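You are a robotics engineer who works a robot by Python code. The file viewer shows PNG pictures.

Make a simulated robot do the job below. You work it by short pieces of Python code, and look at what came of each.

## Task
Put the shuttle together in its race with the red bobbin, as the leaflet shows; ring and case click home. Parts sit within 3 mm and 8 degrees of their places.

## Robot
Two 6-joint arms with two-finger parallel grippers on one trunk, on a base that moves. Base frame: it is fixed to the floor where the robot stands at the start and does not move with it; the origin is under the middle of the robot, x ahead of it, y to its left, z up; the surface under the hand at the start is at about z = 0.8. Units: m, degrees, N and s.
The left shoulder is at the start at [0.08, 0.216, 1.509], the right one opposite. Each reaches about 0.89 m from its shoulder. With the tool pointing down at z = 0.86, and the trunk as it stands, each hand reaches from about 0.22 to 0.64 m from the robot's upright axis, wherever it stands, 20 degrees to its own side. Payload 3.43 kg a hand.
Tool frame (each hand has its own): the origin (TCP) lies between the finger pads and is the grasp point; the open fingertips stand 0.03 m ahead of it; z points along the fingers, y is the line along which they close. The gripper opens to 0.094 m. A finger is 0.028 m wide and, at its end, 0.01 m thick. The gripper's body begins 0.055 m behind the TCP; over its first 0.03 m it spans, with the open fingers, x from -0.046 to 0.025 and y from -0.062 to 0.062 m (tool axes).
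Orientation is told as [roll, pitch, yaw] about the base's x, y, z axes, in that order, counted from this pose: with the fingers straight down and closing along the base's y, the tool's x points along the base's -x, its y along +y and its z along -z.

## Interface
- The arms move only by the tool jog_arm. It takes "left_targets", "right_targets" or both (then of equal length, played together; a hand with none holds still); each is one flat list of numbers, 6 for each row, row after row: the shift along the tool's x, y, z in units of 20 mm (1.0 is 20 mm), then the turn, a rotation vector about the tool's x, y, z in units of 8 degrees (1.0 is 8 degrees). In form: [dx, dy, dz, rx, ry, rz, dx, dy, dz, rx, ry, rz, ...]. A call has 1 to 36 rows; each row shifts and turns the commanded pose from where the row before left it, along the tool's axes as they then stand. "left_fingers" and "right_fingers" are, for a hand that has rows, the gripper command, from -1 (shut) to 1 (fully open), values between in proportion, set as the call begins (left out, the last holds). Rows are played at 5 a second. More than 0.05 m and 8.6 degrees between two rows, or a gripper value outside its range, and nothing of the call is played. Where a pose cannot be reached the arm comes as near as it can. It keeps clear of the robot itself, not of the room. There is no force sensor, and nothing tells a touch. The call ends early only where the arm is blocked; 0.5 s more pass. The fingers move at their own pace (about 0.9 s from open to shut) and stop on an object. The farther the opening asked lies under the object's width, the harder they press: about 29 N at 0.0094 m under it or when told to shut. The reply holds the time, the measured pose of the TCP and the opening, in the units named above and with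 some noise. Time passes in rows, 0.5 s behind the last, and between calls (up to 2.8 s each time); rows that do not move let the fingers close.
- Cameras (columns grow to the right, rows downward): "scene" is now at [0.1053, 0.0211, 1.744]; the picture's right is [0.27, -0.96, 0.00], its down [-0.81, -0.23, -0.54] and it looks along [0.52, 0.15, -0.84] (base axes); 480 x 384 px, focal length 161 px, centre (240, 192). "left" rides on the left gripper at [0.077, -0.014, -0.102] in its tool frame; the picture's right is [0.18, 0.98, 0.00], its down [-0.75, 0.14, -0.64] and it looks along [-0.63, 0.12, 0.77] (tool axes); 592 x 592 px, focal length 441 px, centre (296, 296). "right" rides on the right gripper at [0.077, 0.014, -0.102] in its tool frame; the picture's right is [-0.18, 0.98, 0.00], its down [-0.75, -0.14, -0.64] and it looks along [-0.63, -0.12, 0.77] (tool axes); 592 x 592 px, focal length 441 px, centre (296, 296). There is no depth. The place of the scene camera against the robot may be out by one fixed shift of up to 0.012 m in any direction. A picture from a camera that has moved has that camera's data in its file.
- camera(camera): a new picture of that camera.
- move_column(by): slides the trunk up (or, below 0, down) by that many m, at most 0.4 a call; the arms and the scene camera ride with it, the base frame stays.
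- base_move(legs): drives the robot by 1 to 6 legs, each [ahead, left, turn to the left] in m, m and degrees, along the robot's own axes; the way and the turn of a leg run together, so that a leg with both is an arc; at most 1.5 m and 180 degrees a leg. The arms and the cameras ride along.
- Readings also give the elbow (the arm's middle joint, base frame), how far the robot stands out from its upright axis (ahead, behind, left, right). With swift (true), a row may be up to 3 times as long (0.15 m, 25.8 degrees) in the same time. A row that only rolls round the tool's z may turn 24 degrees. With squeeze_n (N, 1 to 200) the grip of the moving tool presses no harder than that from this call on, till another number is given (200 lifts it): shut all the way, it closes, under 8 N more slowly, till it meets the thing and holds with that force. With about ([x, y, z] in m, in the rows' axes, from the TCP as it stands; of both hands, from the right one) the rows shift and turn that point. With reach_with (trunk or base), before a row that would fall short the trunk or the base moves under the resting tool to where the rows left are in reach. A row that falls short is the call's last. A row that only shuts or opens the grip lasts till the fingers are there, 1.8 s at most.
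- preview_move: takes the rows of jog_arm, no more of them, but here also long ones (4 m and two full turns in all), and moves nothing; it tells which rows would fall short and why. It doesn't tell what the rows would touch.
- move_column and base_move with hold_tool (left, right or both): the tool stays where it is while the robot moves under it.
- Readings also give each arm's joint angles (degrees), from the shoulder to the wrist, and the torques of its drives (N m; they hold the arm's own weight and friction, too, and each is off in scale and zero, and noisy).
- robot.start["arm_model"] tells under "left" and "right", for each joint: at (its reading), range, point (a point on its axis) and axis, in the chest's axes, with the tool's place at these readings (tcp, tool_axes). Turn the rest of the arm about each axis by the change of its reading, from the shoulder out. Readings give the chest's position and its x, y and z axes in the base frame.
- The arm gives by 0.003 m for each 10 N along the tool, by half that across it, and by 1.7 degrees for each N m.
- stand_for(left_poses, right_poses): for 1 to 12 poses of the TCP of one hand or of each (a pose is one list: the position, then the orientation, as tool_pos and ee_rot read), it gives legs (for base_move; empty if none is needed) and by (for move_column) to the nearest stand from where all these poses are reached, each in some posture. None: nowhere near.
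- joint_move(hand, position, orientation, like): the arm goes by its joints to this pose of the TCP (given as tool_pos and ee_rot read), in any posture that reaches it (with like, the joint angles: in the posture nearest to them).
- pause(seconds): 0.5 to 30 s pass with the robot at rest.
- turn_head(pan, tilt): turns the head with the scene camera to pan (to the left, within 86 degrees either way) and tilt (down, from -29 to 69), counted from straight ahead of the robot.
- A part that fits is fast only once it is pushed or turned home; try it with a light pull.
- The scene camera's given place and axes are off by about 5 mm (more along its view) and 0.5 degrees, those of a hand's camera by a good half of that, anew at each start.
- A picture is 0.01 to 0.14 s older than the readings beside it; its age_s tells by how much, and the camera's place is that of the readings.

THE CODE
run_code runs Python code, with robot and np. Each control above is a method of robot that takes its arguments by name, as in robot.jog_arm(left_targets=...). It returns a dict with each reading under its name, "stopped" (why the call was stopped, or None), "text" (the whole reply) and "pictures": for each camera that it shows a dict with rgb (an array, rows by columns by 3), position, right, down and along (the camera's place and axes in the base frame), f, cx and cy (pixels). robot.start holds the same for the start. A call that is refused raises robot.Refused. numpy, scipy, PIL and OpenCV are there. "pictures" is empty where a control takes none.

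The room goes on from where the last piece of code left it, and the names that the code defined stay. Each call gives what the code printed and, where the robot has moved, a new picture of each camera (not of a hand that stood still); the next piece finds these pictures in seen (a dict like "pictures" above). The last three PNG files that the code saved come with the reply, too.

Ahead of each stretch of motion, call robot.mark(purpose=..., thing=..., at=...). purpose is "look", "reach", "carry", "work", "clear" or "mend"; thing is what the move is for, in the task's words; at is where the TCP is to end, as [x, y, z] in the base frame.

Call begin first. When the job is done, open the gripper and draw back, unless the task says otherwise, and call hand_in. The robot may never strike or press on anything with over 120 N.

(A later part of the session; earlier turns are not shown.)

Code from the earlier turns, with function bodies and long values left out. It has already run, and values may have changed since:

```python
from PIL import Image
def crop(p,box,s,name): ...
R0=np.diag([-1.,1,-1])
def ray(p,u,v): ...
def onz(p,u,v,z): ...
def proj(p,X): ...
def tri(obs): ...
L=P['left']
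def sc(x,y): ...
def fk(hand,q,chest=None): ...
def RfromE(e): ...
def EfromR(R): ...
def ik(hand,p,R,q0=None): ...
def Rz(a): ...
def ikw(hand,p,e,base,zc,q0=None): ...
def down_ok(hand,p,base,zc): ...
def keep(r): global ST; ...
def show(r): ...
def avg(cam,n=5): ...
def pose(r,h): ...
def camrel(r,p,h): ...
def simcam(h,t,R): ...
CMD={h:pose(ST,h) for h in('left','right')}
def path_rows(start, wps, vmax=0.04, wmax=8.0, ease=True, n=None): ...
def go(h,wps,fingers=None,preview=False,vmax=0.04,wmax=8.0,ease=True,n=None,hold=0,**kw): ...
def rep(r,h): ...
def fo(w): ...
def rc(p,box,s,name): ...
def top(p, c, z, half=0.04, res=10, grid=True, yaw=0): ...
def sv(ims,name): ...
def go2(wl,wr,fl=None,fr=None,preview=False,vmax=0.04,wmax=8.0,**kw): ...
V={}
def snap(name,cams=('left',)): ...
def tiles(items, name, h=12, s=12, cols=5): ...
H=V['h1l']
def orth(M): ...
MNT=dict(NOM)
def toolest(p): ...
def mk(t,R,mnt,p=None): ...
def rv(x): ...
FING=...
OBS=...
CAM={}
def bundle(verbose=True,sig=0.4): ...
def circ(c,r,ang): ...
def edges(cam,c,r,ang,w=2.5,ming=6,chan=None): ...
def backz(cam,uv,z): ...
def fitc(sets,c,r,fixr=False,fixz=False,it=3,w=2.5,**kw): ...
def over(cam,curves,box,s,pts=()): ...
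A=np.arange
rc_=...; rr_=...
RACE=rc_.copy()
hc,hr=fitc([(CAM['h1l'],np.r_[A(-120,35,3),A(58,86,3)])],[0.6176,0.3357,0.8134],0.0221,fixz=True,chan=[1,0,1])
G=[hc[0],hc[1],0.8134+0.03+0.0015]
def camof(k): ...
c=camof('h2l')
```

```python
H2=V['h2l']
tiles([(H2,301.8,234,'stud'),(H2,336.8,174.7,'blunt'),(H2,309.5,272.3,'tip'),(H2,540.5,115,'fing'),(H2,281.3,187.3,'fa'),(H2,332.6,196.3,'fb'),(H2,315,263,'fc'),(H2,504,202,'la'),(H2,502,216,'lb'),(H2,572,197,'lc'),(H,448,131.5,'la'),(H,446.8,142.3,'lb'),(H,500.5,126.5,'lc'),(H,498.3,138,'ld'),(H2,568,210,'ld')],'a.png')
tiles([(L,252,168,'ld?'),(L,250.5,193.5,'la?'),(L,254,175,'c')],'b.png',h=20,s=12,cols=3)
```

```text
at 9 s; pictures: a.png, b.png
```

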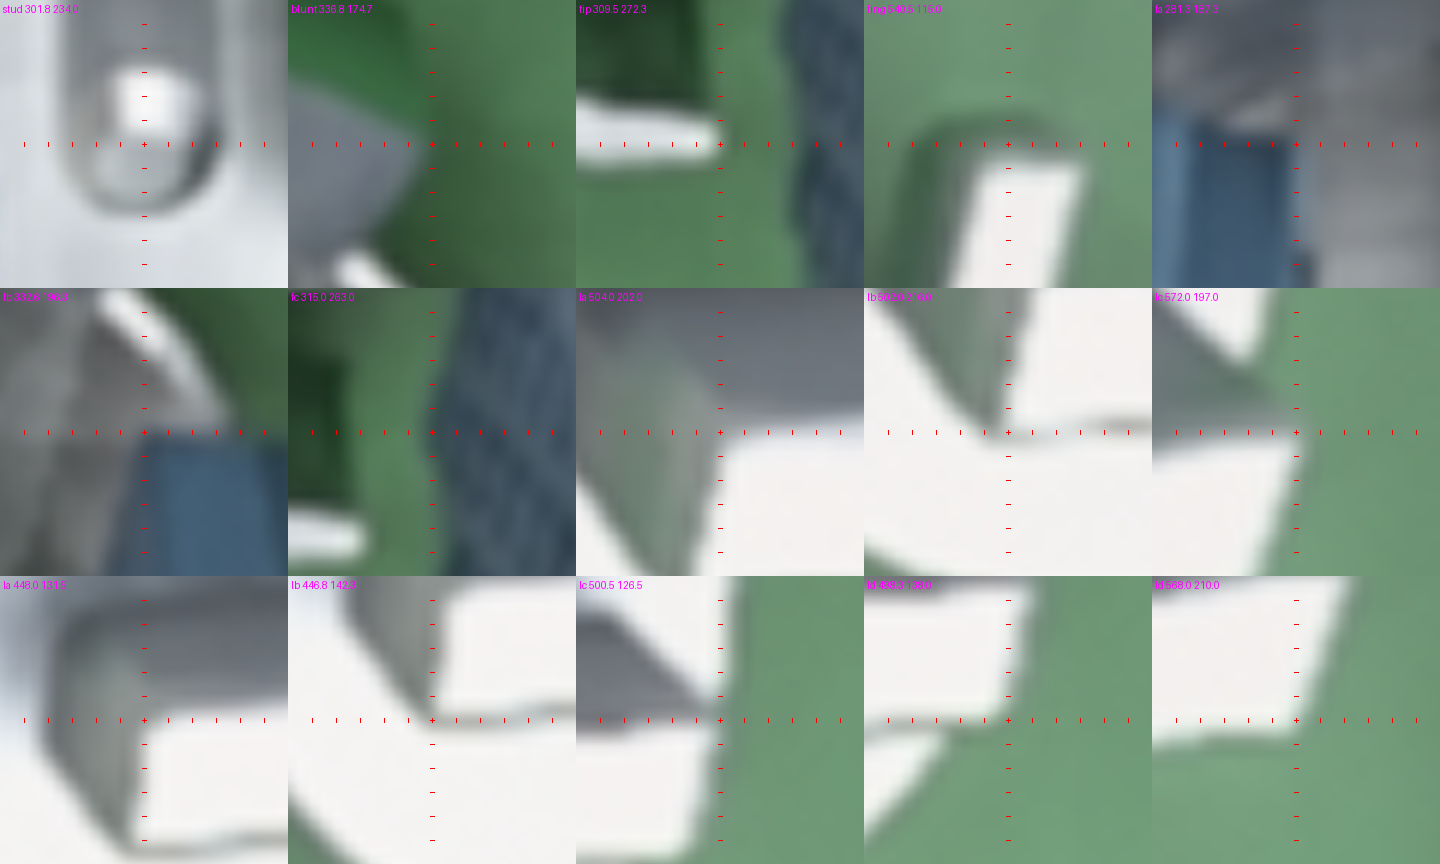

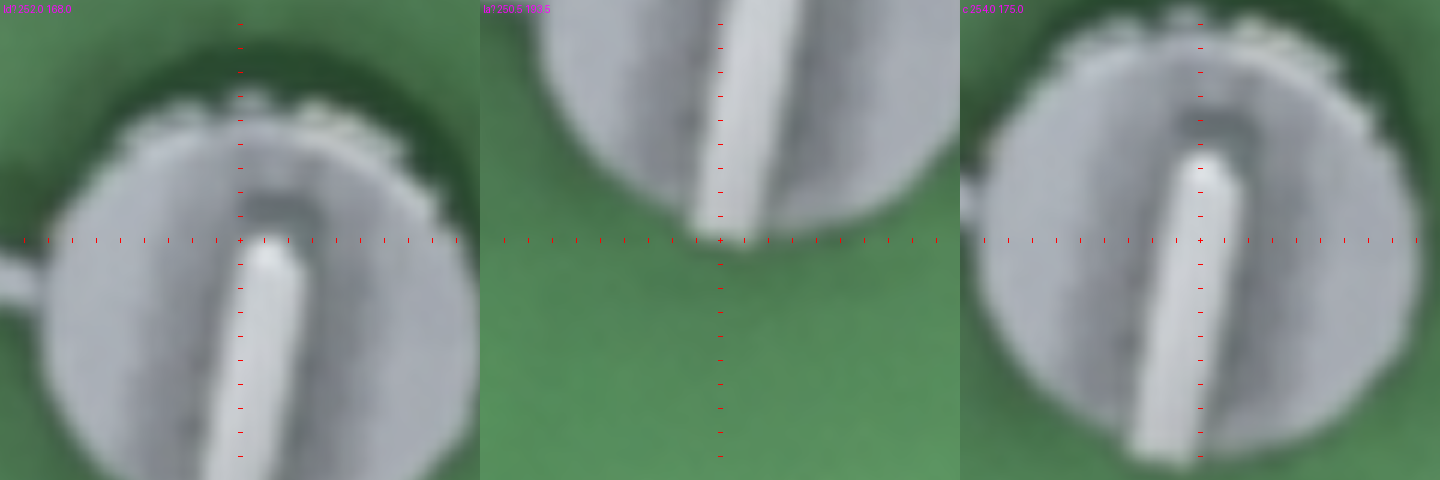

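```python
FING['left']+=[(1,-1,.0159,281.1,187.0),(1,1,.0159,332.4,196.2),(-1,1,.0159,314.6,262)]
OBS['stud'].append(('h2l',301.5,234));OBS['blunt'].append(('h2l',336.6,174.6));OBS['tip'].append(('h2l',309.5,272.3));OBS['fing'].append(('h2l',542.4,116.4))
OBS['la']=[('h2l',504.4,202.3),('h1l',448.1,131.5),('L0',248.1,193.4)]
OBS['lb']=[('h2l',501.6,216.4),('h1l',447.1,142.2),('L0',253.5,194.2)]
OBS['lc']=[('h2l',572.6,197.2),('h1l',500.2,126.6),('L0',251.8,167.9)]
OBS['ld']=[('h2l',568.2,211),('h1l',498.1,137.8),('L0',257.5,168.7)]
PT=bundle()
c=CAM['h2l'];print('tips over rim mm',(c['t'][2]-0.03-(PT['blunt'][2]+PT['tip'][2])/2)*1e3,'stud in tool',c['R'].T@(PT['stud']-c['t'])*1e3)
```

```text
mounts [ 2.78 -2.36 -3.3  -0.05  0.05  0.04 -0.24  3.47 -0.58 -0.06 -0.09 -0.22] sd [0.49 0.49 0.55 0.15 0.17 0.1  0.48 0.61 0.54 0.19 0.2  0.12] finger [-0.18  0.72  0.05] base [ 0.39 -0.16 -0.03]
finger res [[0.0, -0.1], [-0.1, 0.1], [0.2, -0.7], [-0.5, 0.1], [-0.0, -0.0], [-0.7, 0.9], [0.0, 0.3], [0.5, 0.1], [0.0, -0.3], [0.4, -0.2], [0.2, 0.6], [-0.2, -1.7], [-0.1, -0.3], [0.3, 1.0]]
L0 [-0.03 -0.01 -0.37 -0.01  0.01  0.  ] [0.4662 0.3516 1.0482] [ 0.03  0.02 -0.02]
L1 [ 0.03  0.43 -0.06  0.03 -0.    0.01] [0.568  0.4344 1.0487] [ 0.04 -0.12 12.01]
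R0 [ 0.17 -0.05  0.32 -0.   -0.03 -0.01] [ 0.454  -0.0865  1.0474] [-0.02 -0.11 -0.05]
R1 [-0.73  0.23 -0.39  0.02  0.04 -0.01] [0.646  0.0033 1.0481] [-0.01 -0.08 12.  ]
h1l [ 0.3  -0.25  0.47  0.03 -0.02  0.01] [0.6164 0.3381 0.9012] [ 0.25  0.29 71.55]
h1r [ 0.5  -0.18  0.07 -0.   -0.01 -0.02] [ 0.589  -0.1689  0.9796] [  0.09 -28.29  72.  ]
h2l [-0.3  -0.15 -0.02 -0.02  0.03 -0.02] [0.6184 0.3354 0.8456] [ 0.    0.02 71.56]
stud [0.6178 0.3359 0.8196] [[0.0, 0.2], [0.2, 0.1], [-0.1, -0.3], [-0.1, -0.1]]
dot1 [0.6159 0.3911 0.8131] [[-0.1, 0.1], [-0.0, -0.1], [0.0, -0.2]]
dot2 [0.5856 0.4288 0.8125] [[-0.0, 0.0], [0.0, -0.0]]
blunt [0.6037 0.3187 0.8132] [[-0.0, -0.1], [0.1, 0.1], [0.0, 0.2], [0.1, -0.1]]
tip [0.6172 0.3573 0.8136] [[0.2, -0.1], [-0.1, 0.4], [0.2, 0.3], [0.1, -0.1]]
trayA [0.7307 0.3184 0.8128] [[-0.0, 0.1], [-0.1, -0.2]]
trayB [0.7    0.4855 0.8107] [[-0.0, 0.0], [0.0, -0.0]]
trayC [0.4848 0.442  0.8121] [[-0.1, 0.3], [-0.3, -0.3]]
fing [0.5433 0.3061 0.8192] [[-0.3, 0.0], [0.2, 0.1], [0.2, -0.1]]
s1 [ 0.626  -0.0845  0.8143] [[-0.0, 0.1], [0.1, -0.0], [-0.2, -0.1]]
s2 [ 0.6999 -0.0686  0.8143] [[0.1, -0.1], [0.1, -0.0], [-0.1, 0.1]]
pin [ 0.676  -0.0144  0.874 ] [[-0.2, 0.0], [-0.0, -0.2], [0.1, 0.1]]
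lab1 [ 0.6294 -0.0658  0.8132] [[-0.3, 0.2], [-0.0, -0.2], [0.1, -0.2]]
lab0 [ 0.6153 -0.0688  0.8126] [[0.2, -0.1], [0.0, 0.1], [0.0, 0.2]]
lab2 [0.6122 0.0126 0.813 ] [[0.1, -0.0], [-0.0, 0.1]]
la [0.5541 0.3276 0.829 ] [[-0.3, 0.7], [0.1, -0.4], [-0.6, -0.9]]
lb [0.5543 0.3321 0.8293] [[-0.1, 0.0], [-0.0, 0.2], [-0.5, -0.4]]
lc [0.5334 0.3289 0.8283] [[-0.0, 0.0], [0.1, -0.3], [0.5, 0.3]]
ld [0.5335 0.3335 0.8283] [[0.1, -0.3], [0.1, 0.0], [0.7, 0.7]]
tips over rim mm 2.2253816399772086 stud in tool [-0.2998  0.757  26.014 ]
at 9 s; pictures: none, as the robot has not moved
```

```python
CMD['left']=((CAM['h2l']['t']).copy(),RfromE([0,0,71.55]))
def nudge(h,d=(0,0,0),dyaw=0,n=1,fingers=None,hold=0,**kw):
    p,R=CMD[h];return go(h,[(p+np.array(d)*1e-3,Rz(dyaw)@R)],n=n,ease=False,fingers=fingers,hold=hold,**kw)
def grip(h,f,n=1,**kw):
    r=keep(robot.jog_arm(**{h+'_targets':[0.]*6*n,h+'_fingers':f},**kw));rep(r,h);return r
nudge('left',(-0.6,0.3,-1.5))
snap('h3')
grip('left',-1)
snap('h4')
sv([np.array(Image.fromarray(V[k]['rgb']).crop((230,140,370,290)).resize((700,750),Image.BICUBIC)) for k in('h3l','h4l')],'a.png')
```

```text
left t=9.7 stopped None pos [0.6182 0.3358 0.8446] rot [0.0, 0.0, 71.6] open 0.0159 err mm [0.4 0.1 0.5] deg [0. 0. 0.]
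   q [4.1, 12.5, 0.0, 63.2, 0.0, -75.7, 55.5] tau [0.9, 13.26, -0.31, 8.51, -0.01, -0.05, -0.13] chest [0.1879, -0.006, 1.5085] base [0.1884, -0.006, 11.7]
left t=10.4 stopped None pos [0.6183 0.3359 0.8446] rot [0.0, 0.0, 71.6] open 0.0034 err mm [0.5 0.2 0.5] deg [0. 0. 0.]
   q [4.1, 12.6, 0.0, 63.1, 0.0, -75.6, 55.5] tau [0.44, 12.89, -0.26, 8.42, 0.07, 0.04, -0.07] chest [0.1876, -0.006, 1.5085] base [0.1884, -0.006, 11.7]
at 10 s; pictures: scene, left, a.png
```

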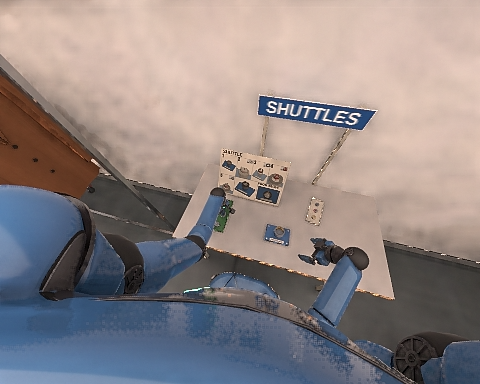

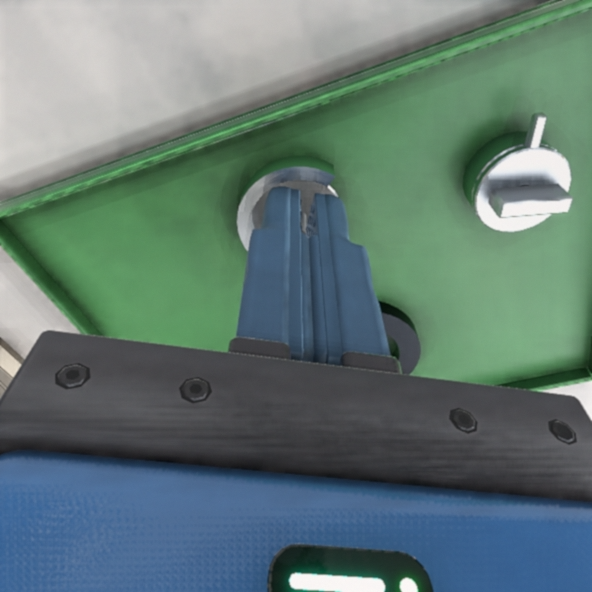

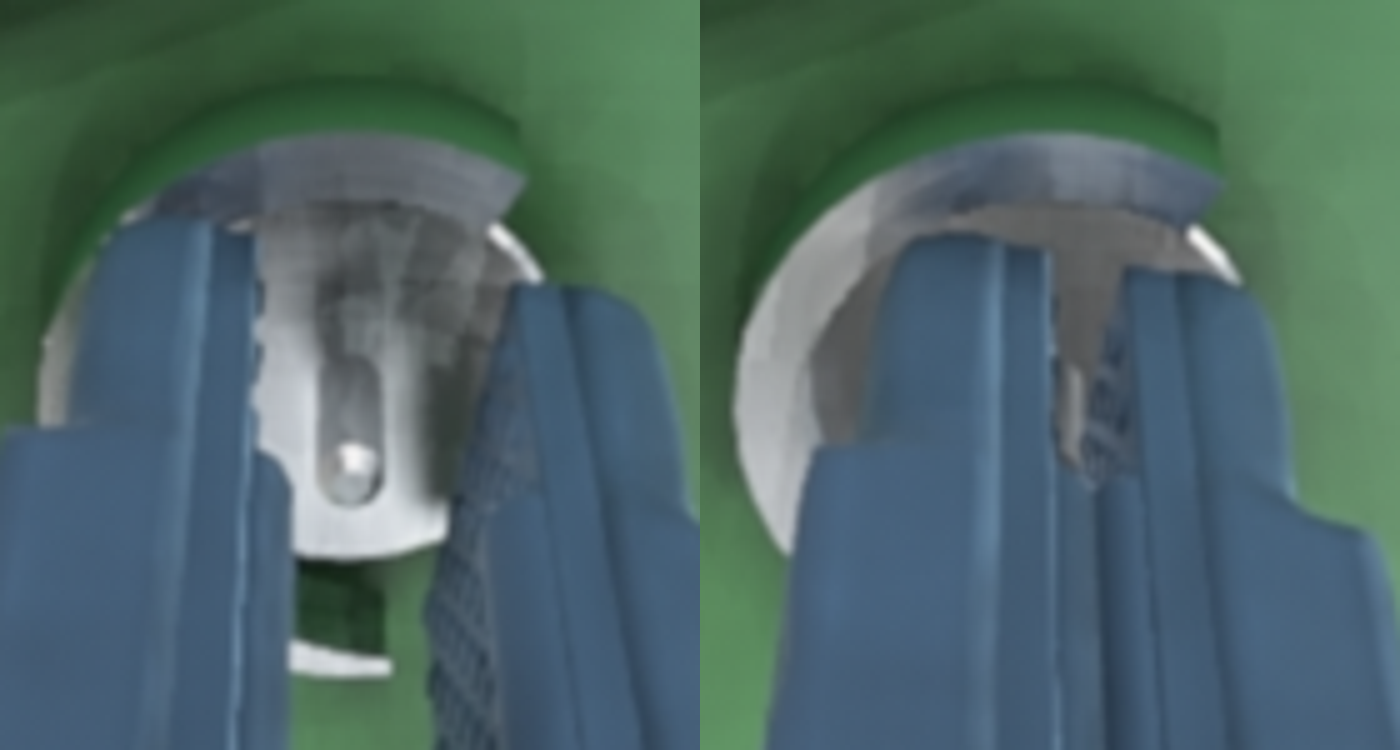

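```python
def toolcam(k):
    p=V[k];return mk(np.zeros(3),R0,MNT[p['hand']],p)   # frame: tool with yaw 0, z up, origin TCP
for k in('h2l','h3l','h4l'):
    fitc([(toolcam(k),A(-195,-130,2) if k!='h4l' else A(-195,-90,2))],[0.0003,0.0003,-0.0317 if k!='h2l' else -0.0322],0.0221,fixz=True,fixr=True)
p0=CMD['left'][0]
T=[RACE[0],RACE[1],0.936]
W=[(p0+[0,0,0.012],[0,0,71.55]),(p0+[0,-0.004,0.04],[0,0,66]),([0.628,0.25,0.935],[0,0,30]),([0.648,0.03,0.945],[0,0,-62]),(T,[0,0,-77.15])]
go('left',W,preview=True,vmax=0.025)
robot.mark(purpose='carry',thing='hook',at=[RACE[0],RACE[1],0.904])
r=go('left',W,vmax=0.025)
snap('h5',('left','right'))
crop(V['h5l'],(200,90,400,290),5,'a.png');crop(V['h5r'],(230,170,370,330),6,'b.png')
```

```text
c [  0.15   0.74 -32.2 ] r 22.10 rms 0.04 [33]
c [  0.33   0.26 -31.7 ] r 22.10 rms 0.07 [33]
c [  0.52   0.02 -31.7 ] r 22.10 rms 0.04 [53]
21 every row is in reach
left t=15.1 stopped None pos [ 0.6492 -0.0228  0.9344] rot [0.2, 0.3, -77.6] open 0.0 err mm [-1.6 -2.9 -1.6] deg [ 0.3 -0.1 -0.5]
   q [-41.7, 23.5, 0.0, 63.9, -0.3, -87.5, -47.8] tau [0.33, 17.5, -0.35, 8.84, -0.06, -0.11, -0.1] chest [0.1876, -0.006, 1.5085] base [0.1885, -0.006, 11.7]
at 15 s; pictures: scene, left, a.png, b.png
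```

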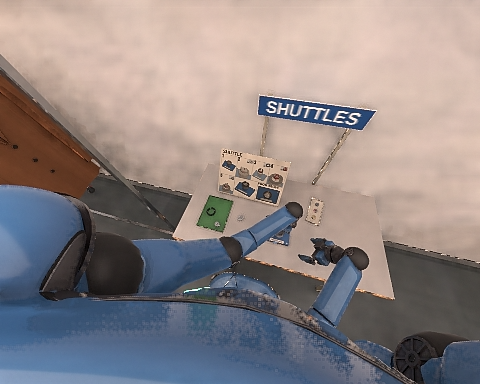

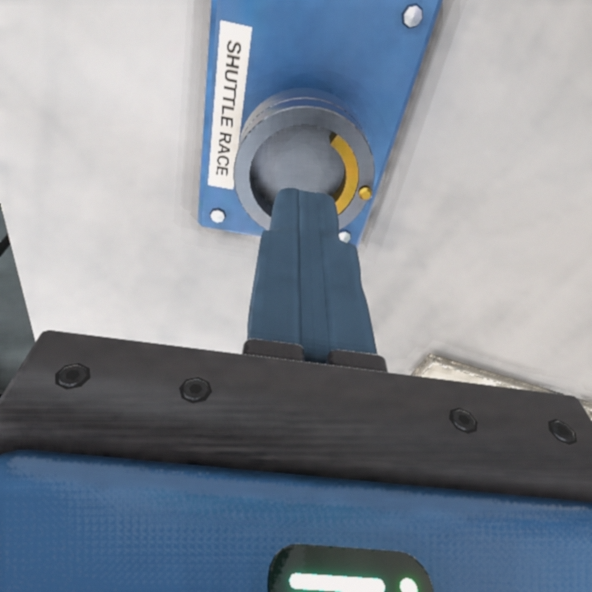

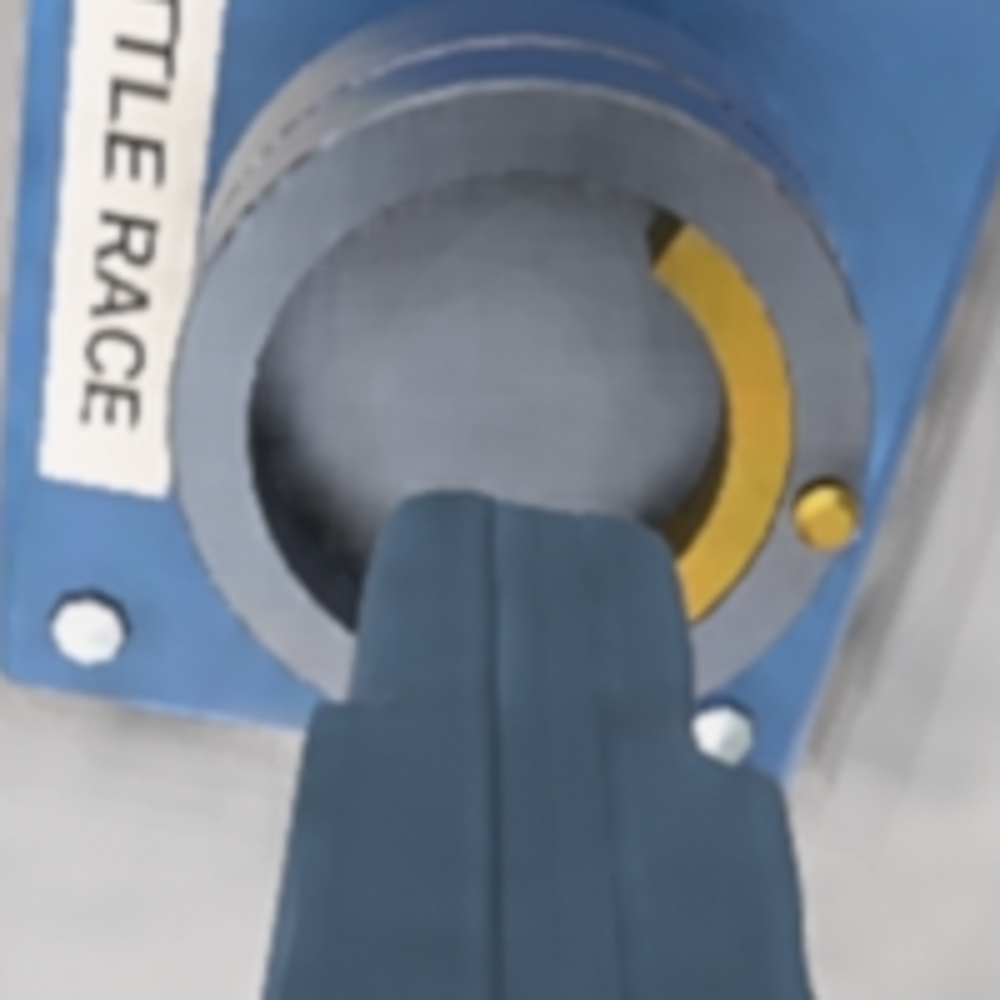

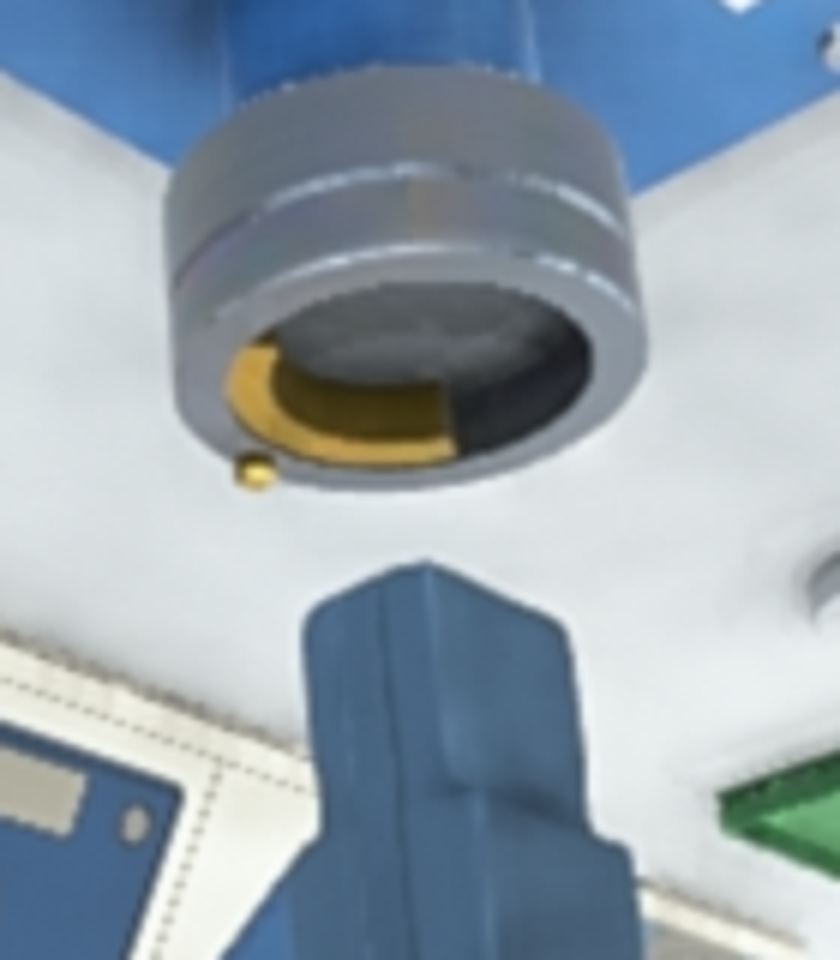

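```python
S2=avg('scene');crop(S2,(190,190,300,255),10,'a.png')
crop(V['h5r'],(345,245,415,300),14,'b.png')
c=camof('h5r');print(onz(c,378,270,0.808),onz(S2,241,217.5,0.808))
```

```text
h5r tool [ 0.5886 -0.1687  0.9796] [  0.05 -28.19  71.88]
[0.6556 0.2164 0.808 ] [0.65   0.2209 0.808 ]
at 15 s; pictures: a.png, b.png
```

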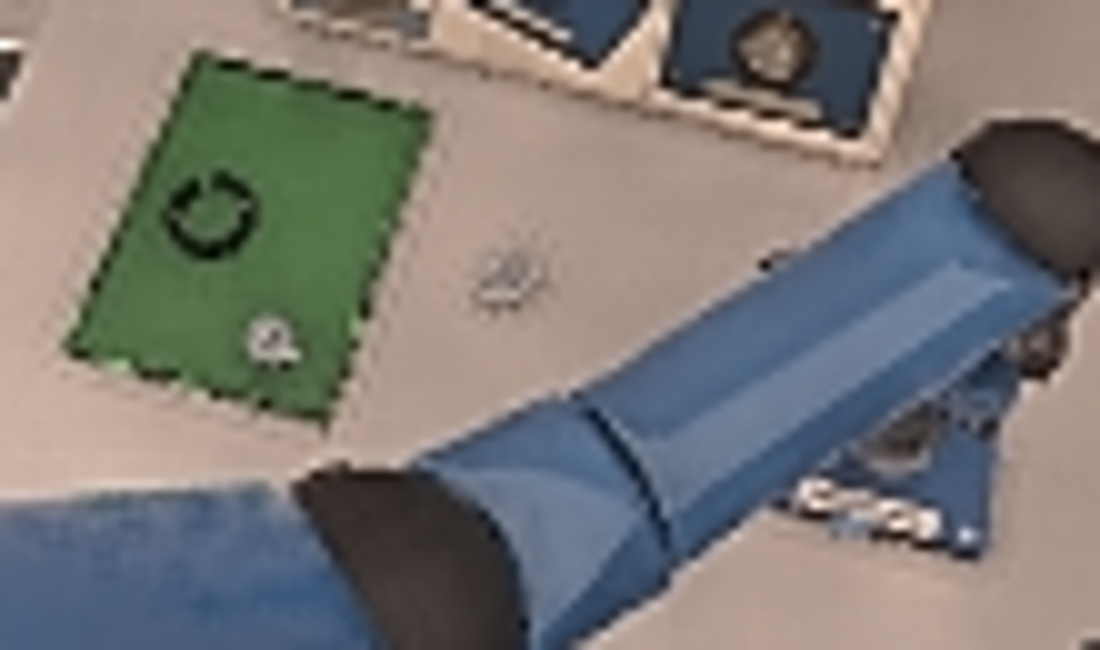

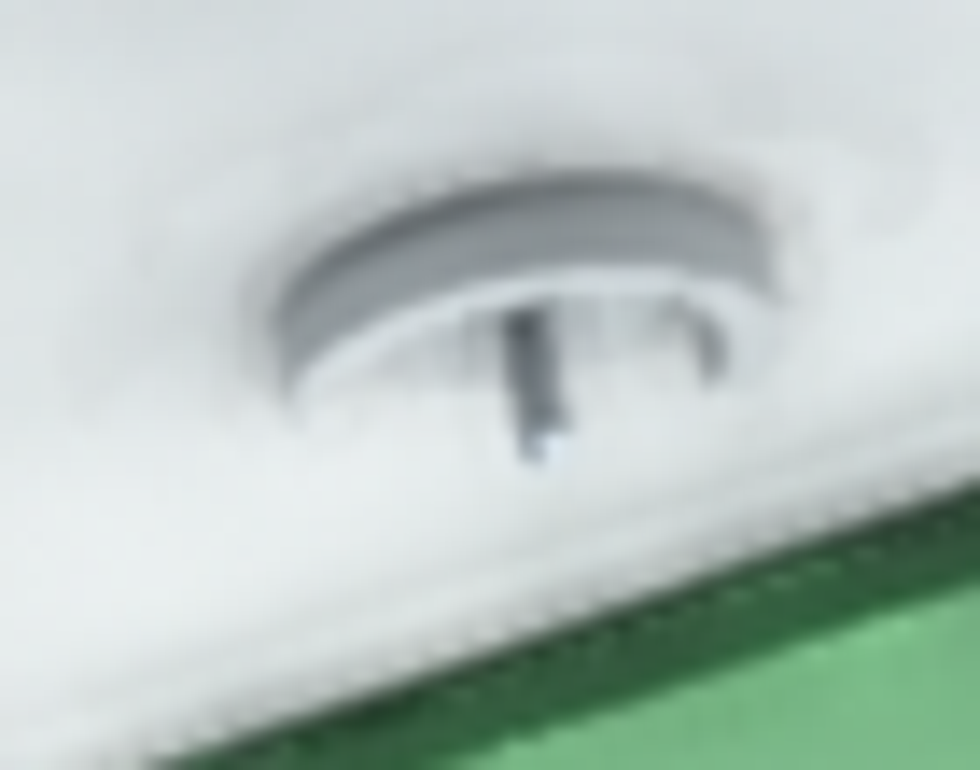

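```python
W=[([0.652,0.06,0.94],[0,0,-35]),([0.654,0.217,0.885],[0,0,57])]
go('left',W,preview=True)
robot.mark(purpose='mend',thing='hook',at=[0.654,0.217,0.834])
r=go('left',W,fingers=fo(0.064))
snap('h6')
H5=V['h5l']
tiles([(H5,217.6,215.8,'s1'),(H5,344.5,237,'s2'),(H5,412.5,16,'s4'),(H5,365.3,193.3,'pin'),(H5,233.3,189.5,'lab1'),(H5,208,185,'lab0'),(H5,252.5,27,'lab2'),(H5,220,21,'lab3'),(H5,337.5,134.5,'drvA'),(H5,330.8,143.2,'drvB')],'b.png')
crop(V['h6l'],(200,90,400,260),6,'a.png')
```

```text
18 every row is in reach
left t=19.0 stopped None pos [0.6533 0.2181 0.8837] rot [0.1, -0.1, 56.6] open 0.0641 err mm [-0.7  1.1 -1.3] deg [ 0.1  0.  -0.4]
   q [-12.7, 13.8, 0.0, 69.1, -0.2, -83.0, 57.4] tau [0.15, 14.69, -0.35, 8.62, -0.02, -0.11, -0.06] chest [0.1878, -0.0058, 1.5085] base [0.1884, -0.006, 11.7]
at 19 s; pictures: scene, left, b.png, a.png
```

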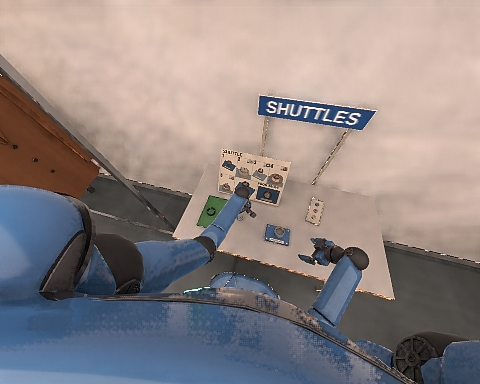

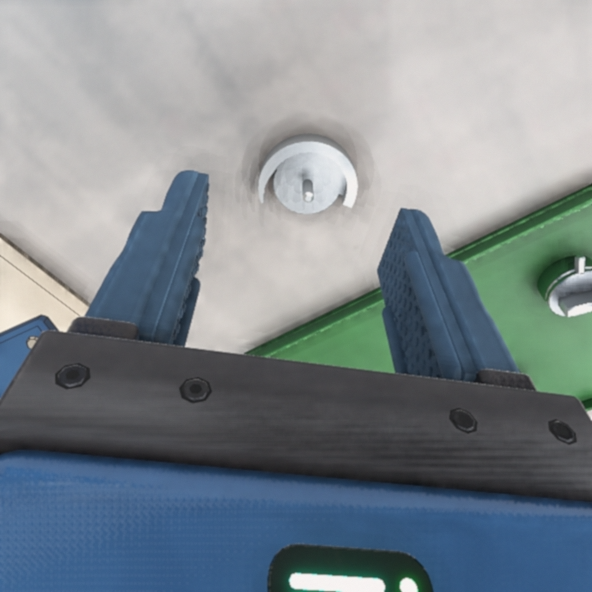

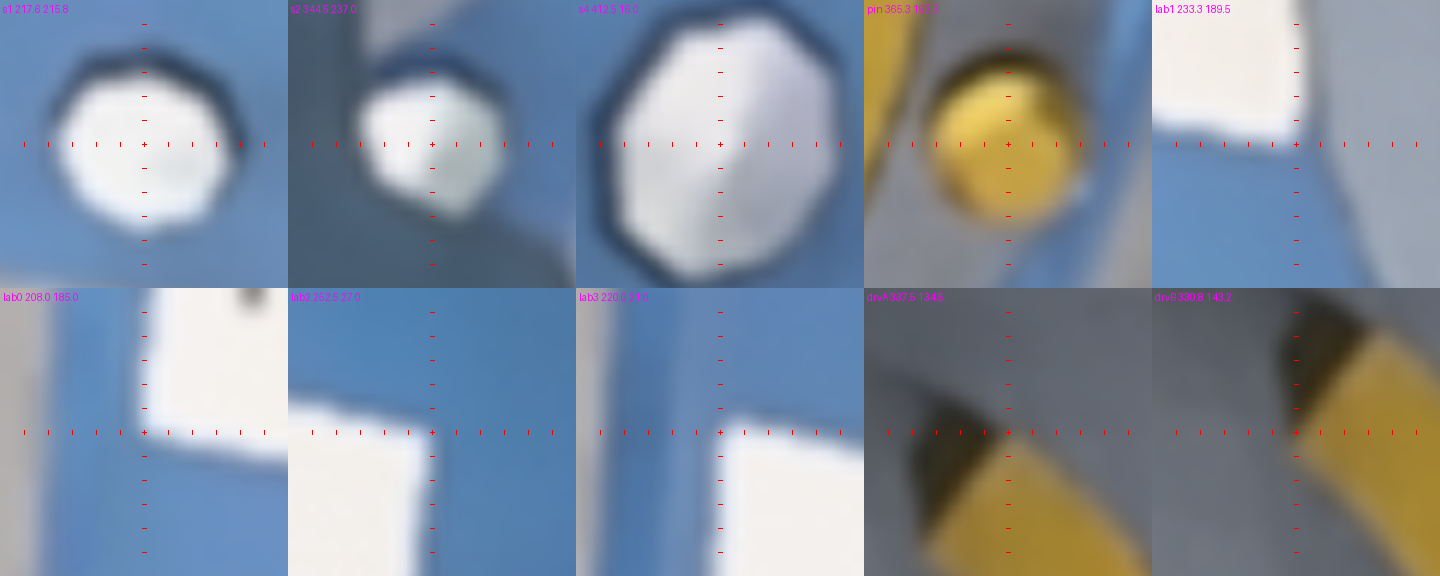

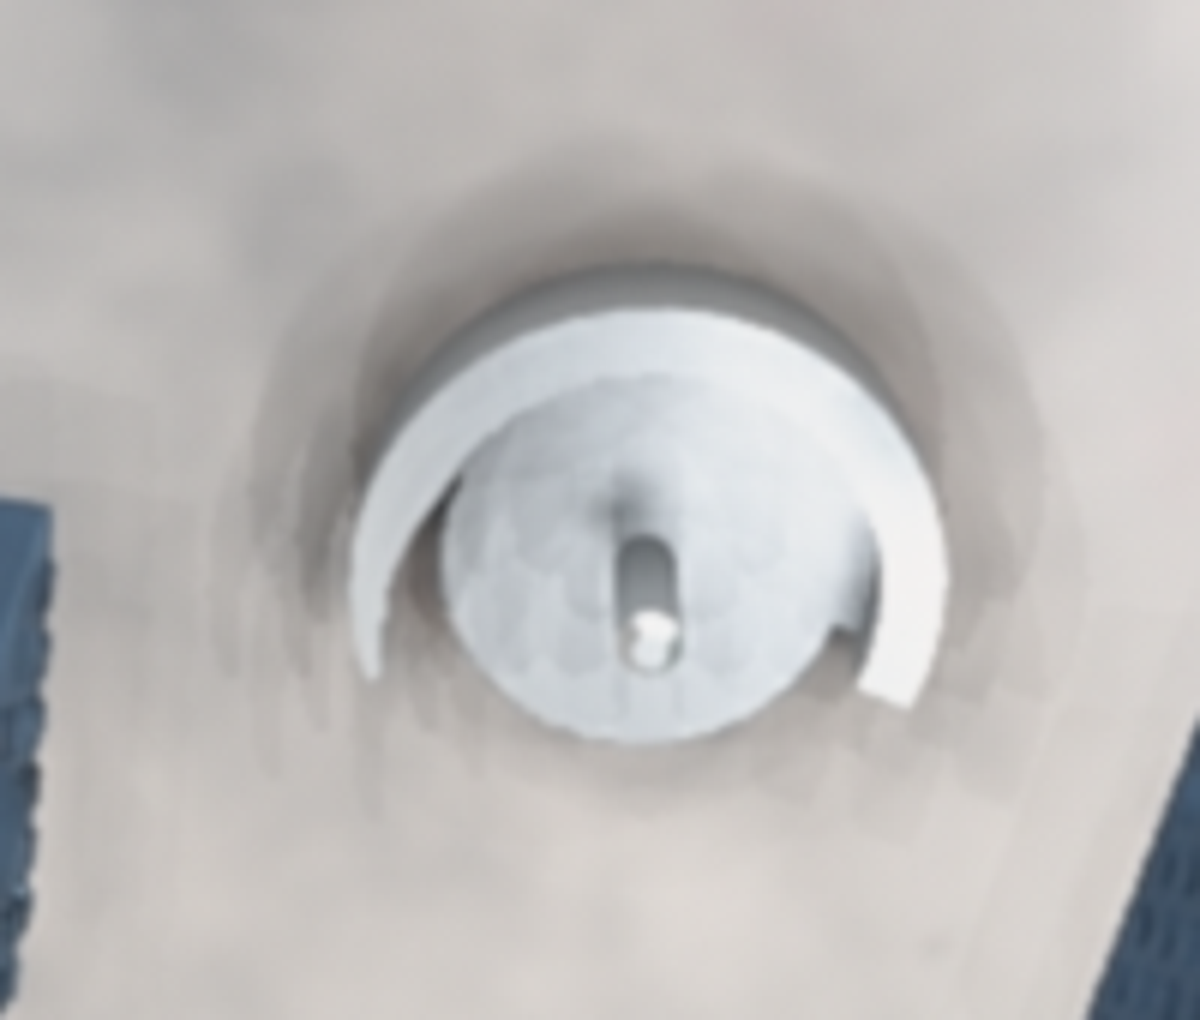

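```python
OBS['s1'].append(('h5l',217.6,216.4));OBS['pin'].append(('h5l',365.3,193.6));OBS['lab1'].append(('h5l',233.2,189.9));OBS['lab0'].append(('h5l',207.6,185.1));OBS['lab2'].append(('h5l',252.5,26.8))
OBS['s4']=[('h5l',412.8,16.5),('R1',347.7,117.4)];OBS['lab3']=[('h5l',220,19.8),('h1r',368.4,162.6)]
OBS['s2'].append(('h5l',344.3,237.6))
OBS['stud2']=[('h6l',308.5,196.8),('h5r',383.8,276.8)]
for n,o in list(OBS.items()):
    OBS[n]=o+[('h5r',u,v) for k,u,v in o if k=='h1r']
OBS['la'].append(('h6l',565,308)) if False else None
PT=bundle()
c=CAM['h6l']
rc_,rr_=fitc([(CAM['h1r'],A(90,300,3)),(CAM['R1'],A(100,300,3)),(CAM['R0'],A(100,300,3)),(CAM['h5l'],A(120,225,3))],RACE,0.022)
fitc([(CAM['h5l'],np.r_[A(-30,75,3),A(85,230,3)])],rc_,0.022,fixz=True)
fitc([(CAM['h5l'],np.r_[A(-30,0,3),A(25,240,3)])],rc_,0.0285,fixz=True)
s2_=PT['stud2']
hc2,_=fitc([(c,A(140,350,3))],[s2_[0],s2_[1],0.8103],0.0221,fixr=True,w=3)
hc2,_=fitc([(c,A(140,350,3))],[hc2[0],hc2[1],0.8103],0.0221,fixz=True)
for n,uv in dict(tip=(200+372/6,90+681/6),blunt=(200+909/6,90+709/6),bluntin=(200+858/6,90+686/6)).items():
    X=onz(c,*uv,hc2[2])-hc2;print(n,np.hypot(*X[:2])*1e3,np.degrees(np.arctan2(X[1],X[0])))
sv(over(c,[(circ(hc2,.0221,A(0,360,4.)),'red'),(circ(hc2-[0,0,.01],.0221,A(180,300,4.)),'yellow'),(circ(hc2-[0,0,.0078],.016,A(0,360,4.)),'blue'),(circ(hc2+[0,0,.0058],.0024,A(0,360,20.)),'red')],(245,120,375,230),8),'a.png')
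```

```text
mounts [ 2.88 -2.52 -3.17 -0.11  0.11 -0.02 -0.3   3.37 -0.65 -0.03 -0.08 -0.13] sd [0.44 0.42 0.52 0.13 0.15 0.09 0.42 0.35 0.51 0.14 0.11 0.1 ] finger [-0.18  0.72  0.05] base [ 0.09 -0.05 -0.03]
finger res [[0.1, -0.1], [-0.0, 0.2], [0.1, -0.7], [-0.5, -0.0], [-0.0, 0.1], [-0.8, 1.0], [-0.1, 0.1], [0.6, 0.1], [0.1, -0.3], [0.3, -0.2], [0.1, 0.3], [-0.2, -2.0], [-0.1, -0.1], [0.3, 1.2]]
L0 [-0.02 -0.12 -0.39 -0.02  0.01 -0.01] [0.4659 0.3515 1.0482] [ 0.02  0.03 -0.03]
L1 [-0.15  0.41 -0.09  0.03  0.01  0.01] [0.5679 0.4343 1.0487] [ 0.04 -0.11 12.01]
R0 [ 0.06  0.11  0.25  0.01 -0.02 -0.  ] [ 0.4536 -0.0863  1.0473] [-0.   -0.09 -0.05]
R1 [-0.78  0.34 -0.37  0.04  0.03 -0.03] [0.646  0.0034 1.0481] [ 0.01 -0.08 11.98]
h1l [ 0.39 -0.21  0.51  0.02 -0.03  0.02] [0.6165 0.3382 0.9013] [ 0.25  0.29 71.55]
h1r [ 0.35 -0.2  -0.02 -0.01 -0.01 -0.05] [ 0.5889 -0.1689  0.9795] [  0.1  -28.29  71.97]
h2l [-0.2  -0.05 -0.01 -0.02  0.02 -0.02] [0.6185 0.3355 0.8456] [ 0.    0.01 71.56]
h5l [ 0.14 -0.26 -0.02 -0.02  0.    0.06] [ 0.6494 -0.0225  0.9348] [  0.18   0.22 -77.51]
h5r [ 0.04  0.03  0.15  0.01 -0.    0.  ] [ 0.5886 -0.1687  0.9798] [  0.06 -28.2   71.88]
h6l [ 0.08 -0.02  0.01 -0.   -0.   -0.  ] [0.6531 0.2181 0.8846] [ 0.12 -0.12 56.59]
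stud [0.6179 0.3361 0.8195] [[0.0, 0.2], [0.2, 0.1], [-0.1, -0.3], [-0.1, -0.1]]
dot1 [0.6159 0.3912 0.8131] [[-0.1, 0.1], [-0.1, -0.0], [0.0, -0.2]]
dot2 [0.5856 0.429  0.8124] [[-0.0, 0.0], [0.0, -0.0]]
blunt [0.6038 0.3189 0.813 ] [[-0.0, -0.1], [0.1, 0.1], [0.0, 0.2], [0.1, -0.1]]
tip [0.6173 0.3575 0.8135] [[0.2, -0.1], [-0.1, 0.4], [0.2, 0.3], [0.1, -0.1]]
trayA [0.7307 0.3187 0.8129] [[-0.1, 0.1], [-0.1, -0.3]]
trayB [0.6998 0.4858 0.8109] [[-0.0, 0.0], [0.0, -0.0]]
trayC [0.4847 0.442  0.8121] [[-0.1, 0.3], [-0.3, -0.3]]
fing [0.5434 0.3062 0.8191] [[-0.3, 0.0], [0.2, 0.1], [0.2, -0.1]]
s1 [ 0.6257 -0.0842  0.8137] [[0.1, 0.1], [0.0, -0.1], [-0.2, -0.1], [0.1, 0.0], [-0.0, 0.0]]
s2 [ 0.7    -0.0683  0.8136] [[-0.1, -0.1], [0.1, 0.1], [-0.0, 0.2], [-0.2, -0.1], [0.0, 0.0]]
pin [ 0.676  -0.0142  0.8736] [[-0.2, 0.1], [-0.1, -0.3], [0.1, 0.2], [-0.0, -0.1], [-0.1, 0.0]]
lab1 [ 0.6291 -0.0654  0.8126] [[-0.1, 0.1], [0.0, -0.4], [0.1, -0.3], [0.2, 0.2], [-0.1, 0.1]]
lab0 [ 0.6151 -0.0684  0.8121] [[0.3, -0.1], [0.0, 0.1], [0.0, 0.2], [0.2, 0.2], [0.2, -0.1]]
lab2 [0.6122 0.0132 0.8124] [[-0.1, -0.0], [0.0, 0.2], [-0.2, -0.1], [0.0, -0.0]]
la [0.5542 0.3277 0.8288] [[-0.3, 0.7], [0.1, -0.4], [-0.6, -0.9]]
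lb [0.5543 0.3322 0.8292] [[-0.1, 0.0], [-0.0, 0.2], [-0.5, -0.4]]
lc [0.5334 0.3289 0.8281] [[-0.0, 0.0], [0.1, -0.3], [0.4, 0.3]]
ld [0.5335 0.3336 0.8281] [[0.1, -0.3], [0.1, 0.0], [0.7, 0.7]]
s4 [0.6754 0.0448 0.8141] [[-0.0, -0.0], [-0.0, 0.1]]
lab3 [0.5982 0.01   0.8119] [[-0.1, -0.0], [-0.1, 0.0], [-0.0, 0.0]]
stud2 [0.6527 0.2288 0.8137] [[-0.0, 0.0], [0.0, -0.0]]
c [650.7  -19.55 871.55] r 22.08 rms 0.20 [70, 67, 67, 35]
c [650.53 -19.28 871.55] r 22.08 rms 0.12 [79]
c [650.63 -19.18 871.55] r 28.70 rms 0.18 [75]
c [652.57 228.15 808.94] r 22.10 rms 0.05 [70]
c [652.35 227.5  810.3 ] r 21.93 rms 0.05 [70]
tip 21.619229463290555 -5.544070099574552
blunt 21.82417587867117 133.57077411549747
bluntin 17.372586493474696 134.1331550439115
at 19 s; pictures: a.png
```

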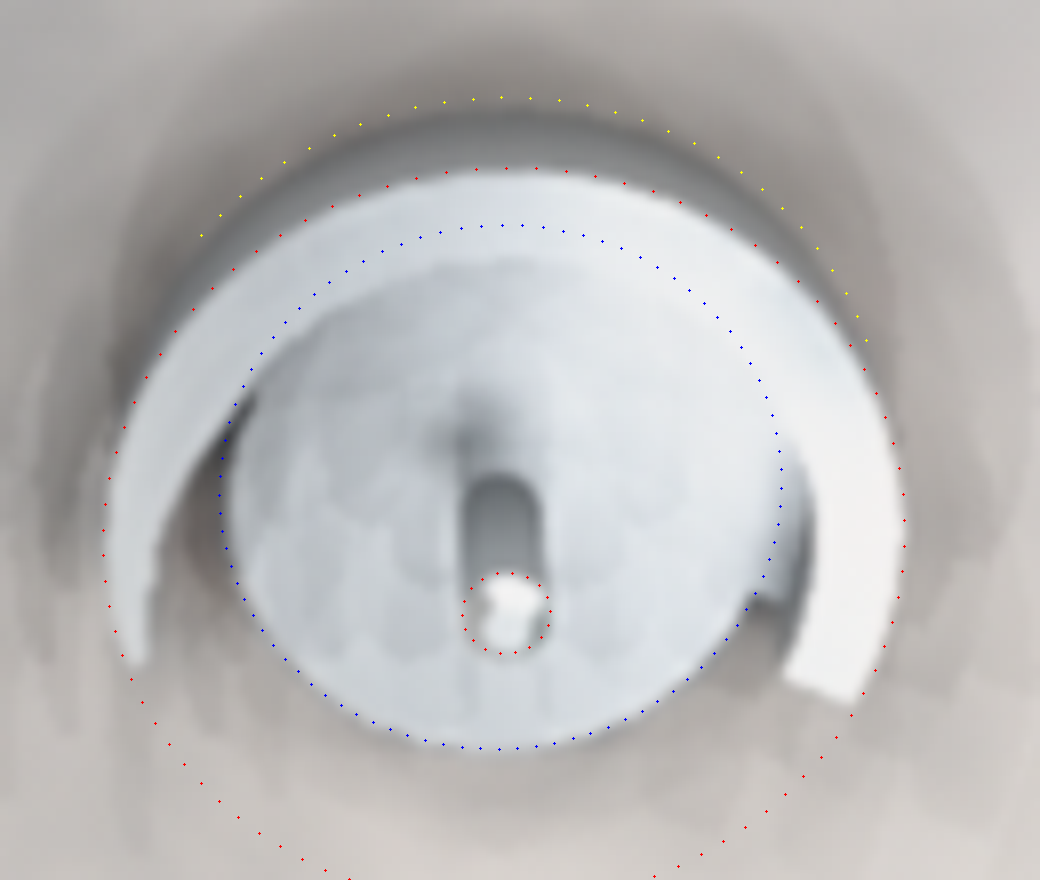

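```python
RACE=np.array([0.6506,-0.0193,0.8715])
CMD['left']=(CAM['h6l']['t'].copy(),CAM['h6l']['R'].copy())
G=np.array([0.6525,0.228,0.8328])
r=go('left',[(G+[0,0,0.02],[0,0,56.6]),(G,[0,0,56.6])],fingers=fo(0.056),vmax=0.014)
snap('h7');c=camof('h7l')
fitc([(c,A(150,340,3))],[0.6525,0.228,0.809],0.022,fixz=True)
fitc([(toolcam('h7l'),A(95,280,3))],[0,0,-0.0238],0.022,fixr=True)
crop(V['h7l'],(200,140,420,310),5.5,'a.png')
```

```text
left t=20.3 stopped None pos [0.6522 0.2283 0.8328] rot [-0.1, -0.2, 56.7] open 0.0565 err mm [-0.3  0.3  0. ] deg [ 0.1 -0.2  0.1]
   q [-11.2, 17.2, 0.0, 54.4, -0.1, -71.4, 55.9] tau [0.71, 14.47, -0.51, 8.53, 0.05, -0.1, -0.12] chest [0.188, -0.0061, 1.5085] base [0.1885, -0.006, 11.7]
h7l tool [0.6521 0.2276 0.8334] [-0.11 -0.19 56.67]
c [651.34 227.21 809.  ] r 21.67 rms 0.21 [46]
c [ -1.02   0.71 -23.34] r 22.00 rms 0.10 [59]
at 20 s; pictures: scene, left, a.png
```

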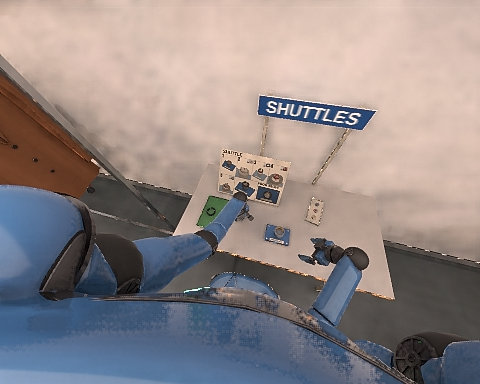

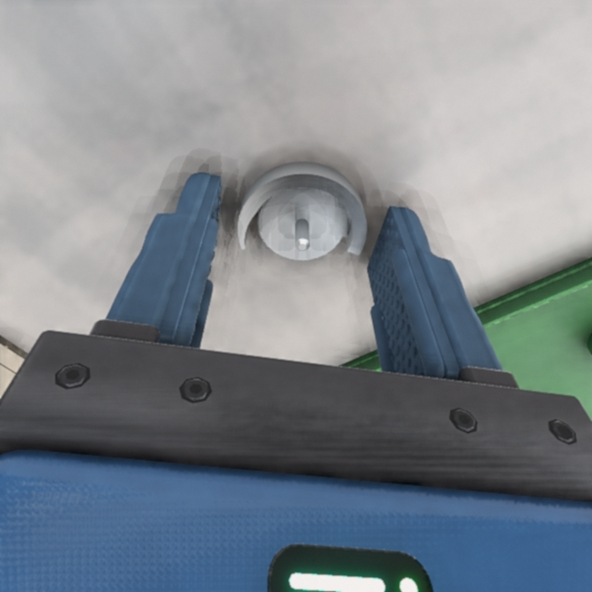

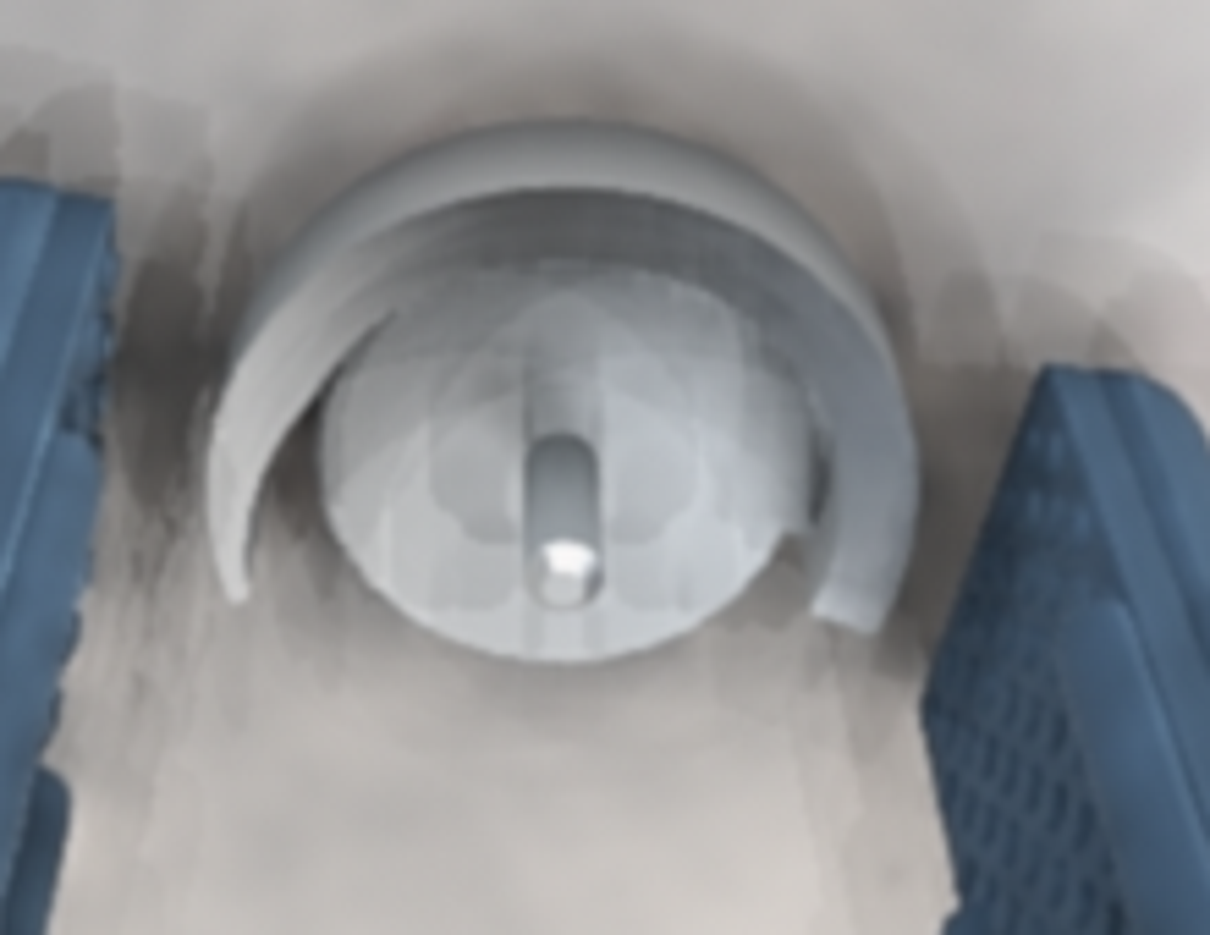

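```python
grip('left',-1,squeeze_n=12)
snap('h8')
nudge('left',(0,0,8),n=2)
snap('h9')
def cr(k,box,s): 
    im=Image.fromarray(V[k]['rgb']).crop(box);return np.array(im.resize((int(im.width*s),int(im.height*s)),Image.BICUBIC))
sv([cr(k,(215,150,395,290),4) for k in('h8l','h9l')],'a.png')
for k in('h8l','h9l'): fitc([(toolcam(k),A(125,250,3))],[-0.001,0,-0.0235],0.022,fixr=True,fixz=True)
```

```text
left t=21.7 stopped None pos [0.6517 0.2278 0.8332] rot [0.0, -0.2, 56.7] open 0.0432 err mm [-0.8 -0.2  0.4] deg [ 0.2 -0.1  0.1]
   q [-11.3, 17.1, 0.0, 54.5, -0.1, -71.6, 56.0] tau [0.37, 14.83, -0.34, 8.36, 0.07, -0.01, -0.07] chest [0.1877, -0.0061, 1.5085] base [0.1884, -0.006, 11.7]
left t=22.5 stopped None pos [0.6526 0.2294 0.8404] rot [-0.1, -0.2, 56.7] open 0.0432 err mm [ 0.1  1.4 -0.4] deg [ 0.1 -0.2  0.1]
   q [-11.2, 16.4, 0.0, 57.0, -0.1, -73.3, 55.8] tau [0.48, 15.55, -0.24, 8.25, -0.03, 0.13, -0.05] chest [0.1877, -0.006, 1.5085] base [0.1884, -0.006, 11.7]
c [ -0.61   0.28 -23.5 ] r 22.00 rms 0.14 [39]
c [ -0.6    0.25 -23.5 ] r 22.00 rms 0.09 [41]
at 23 s; pictures: scene, left, a.png
```

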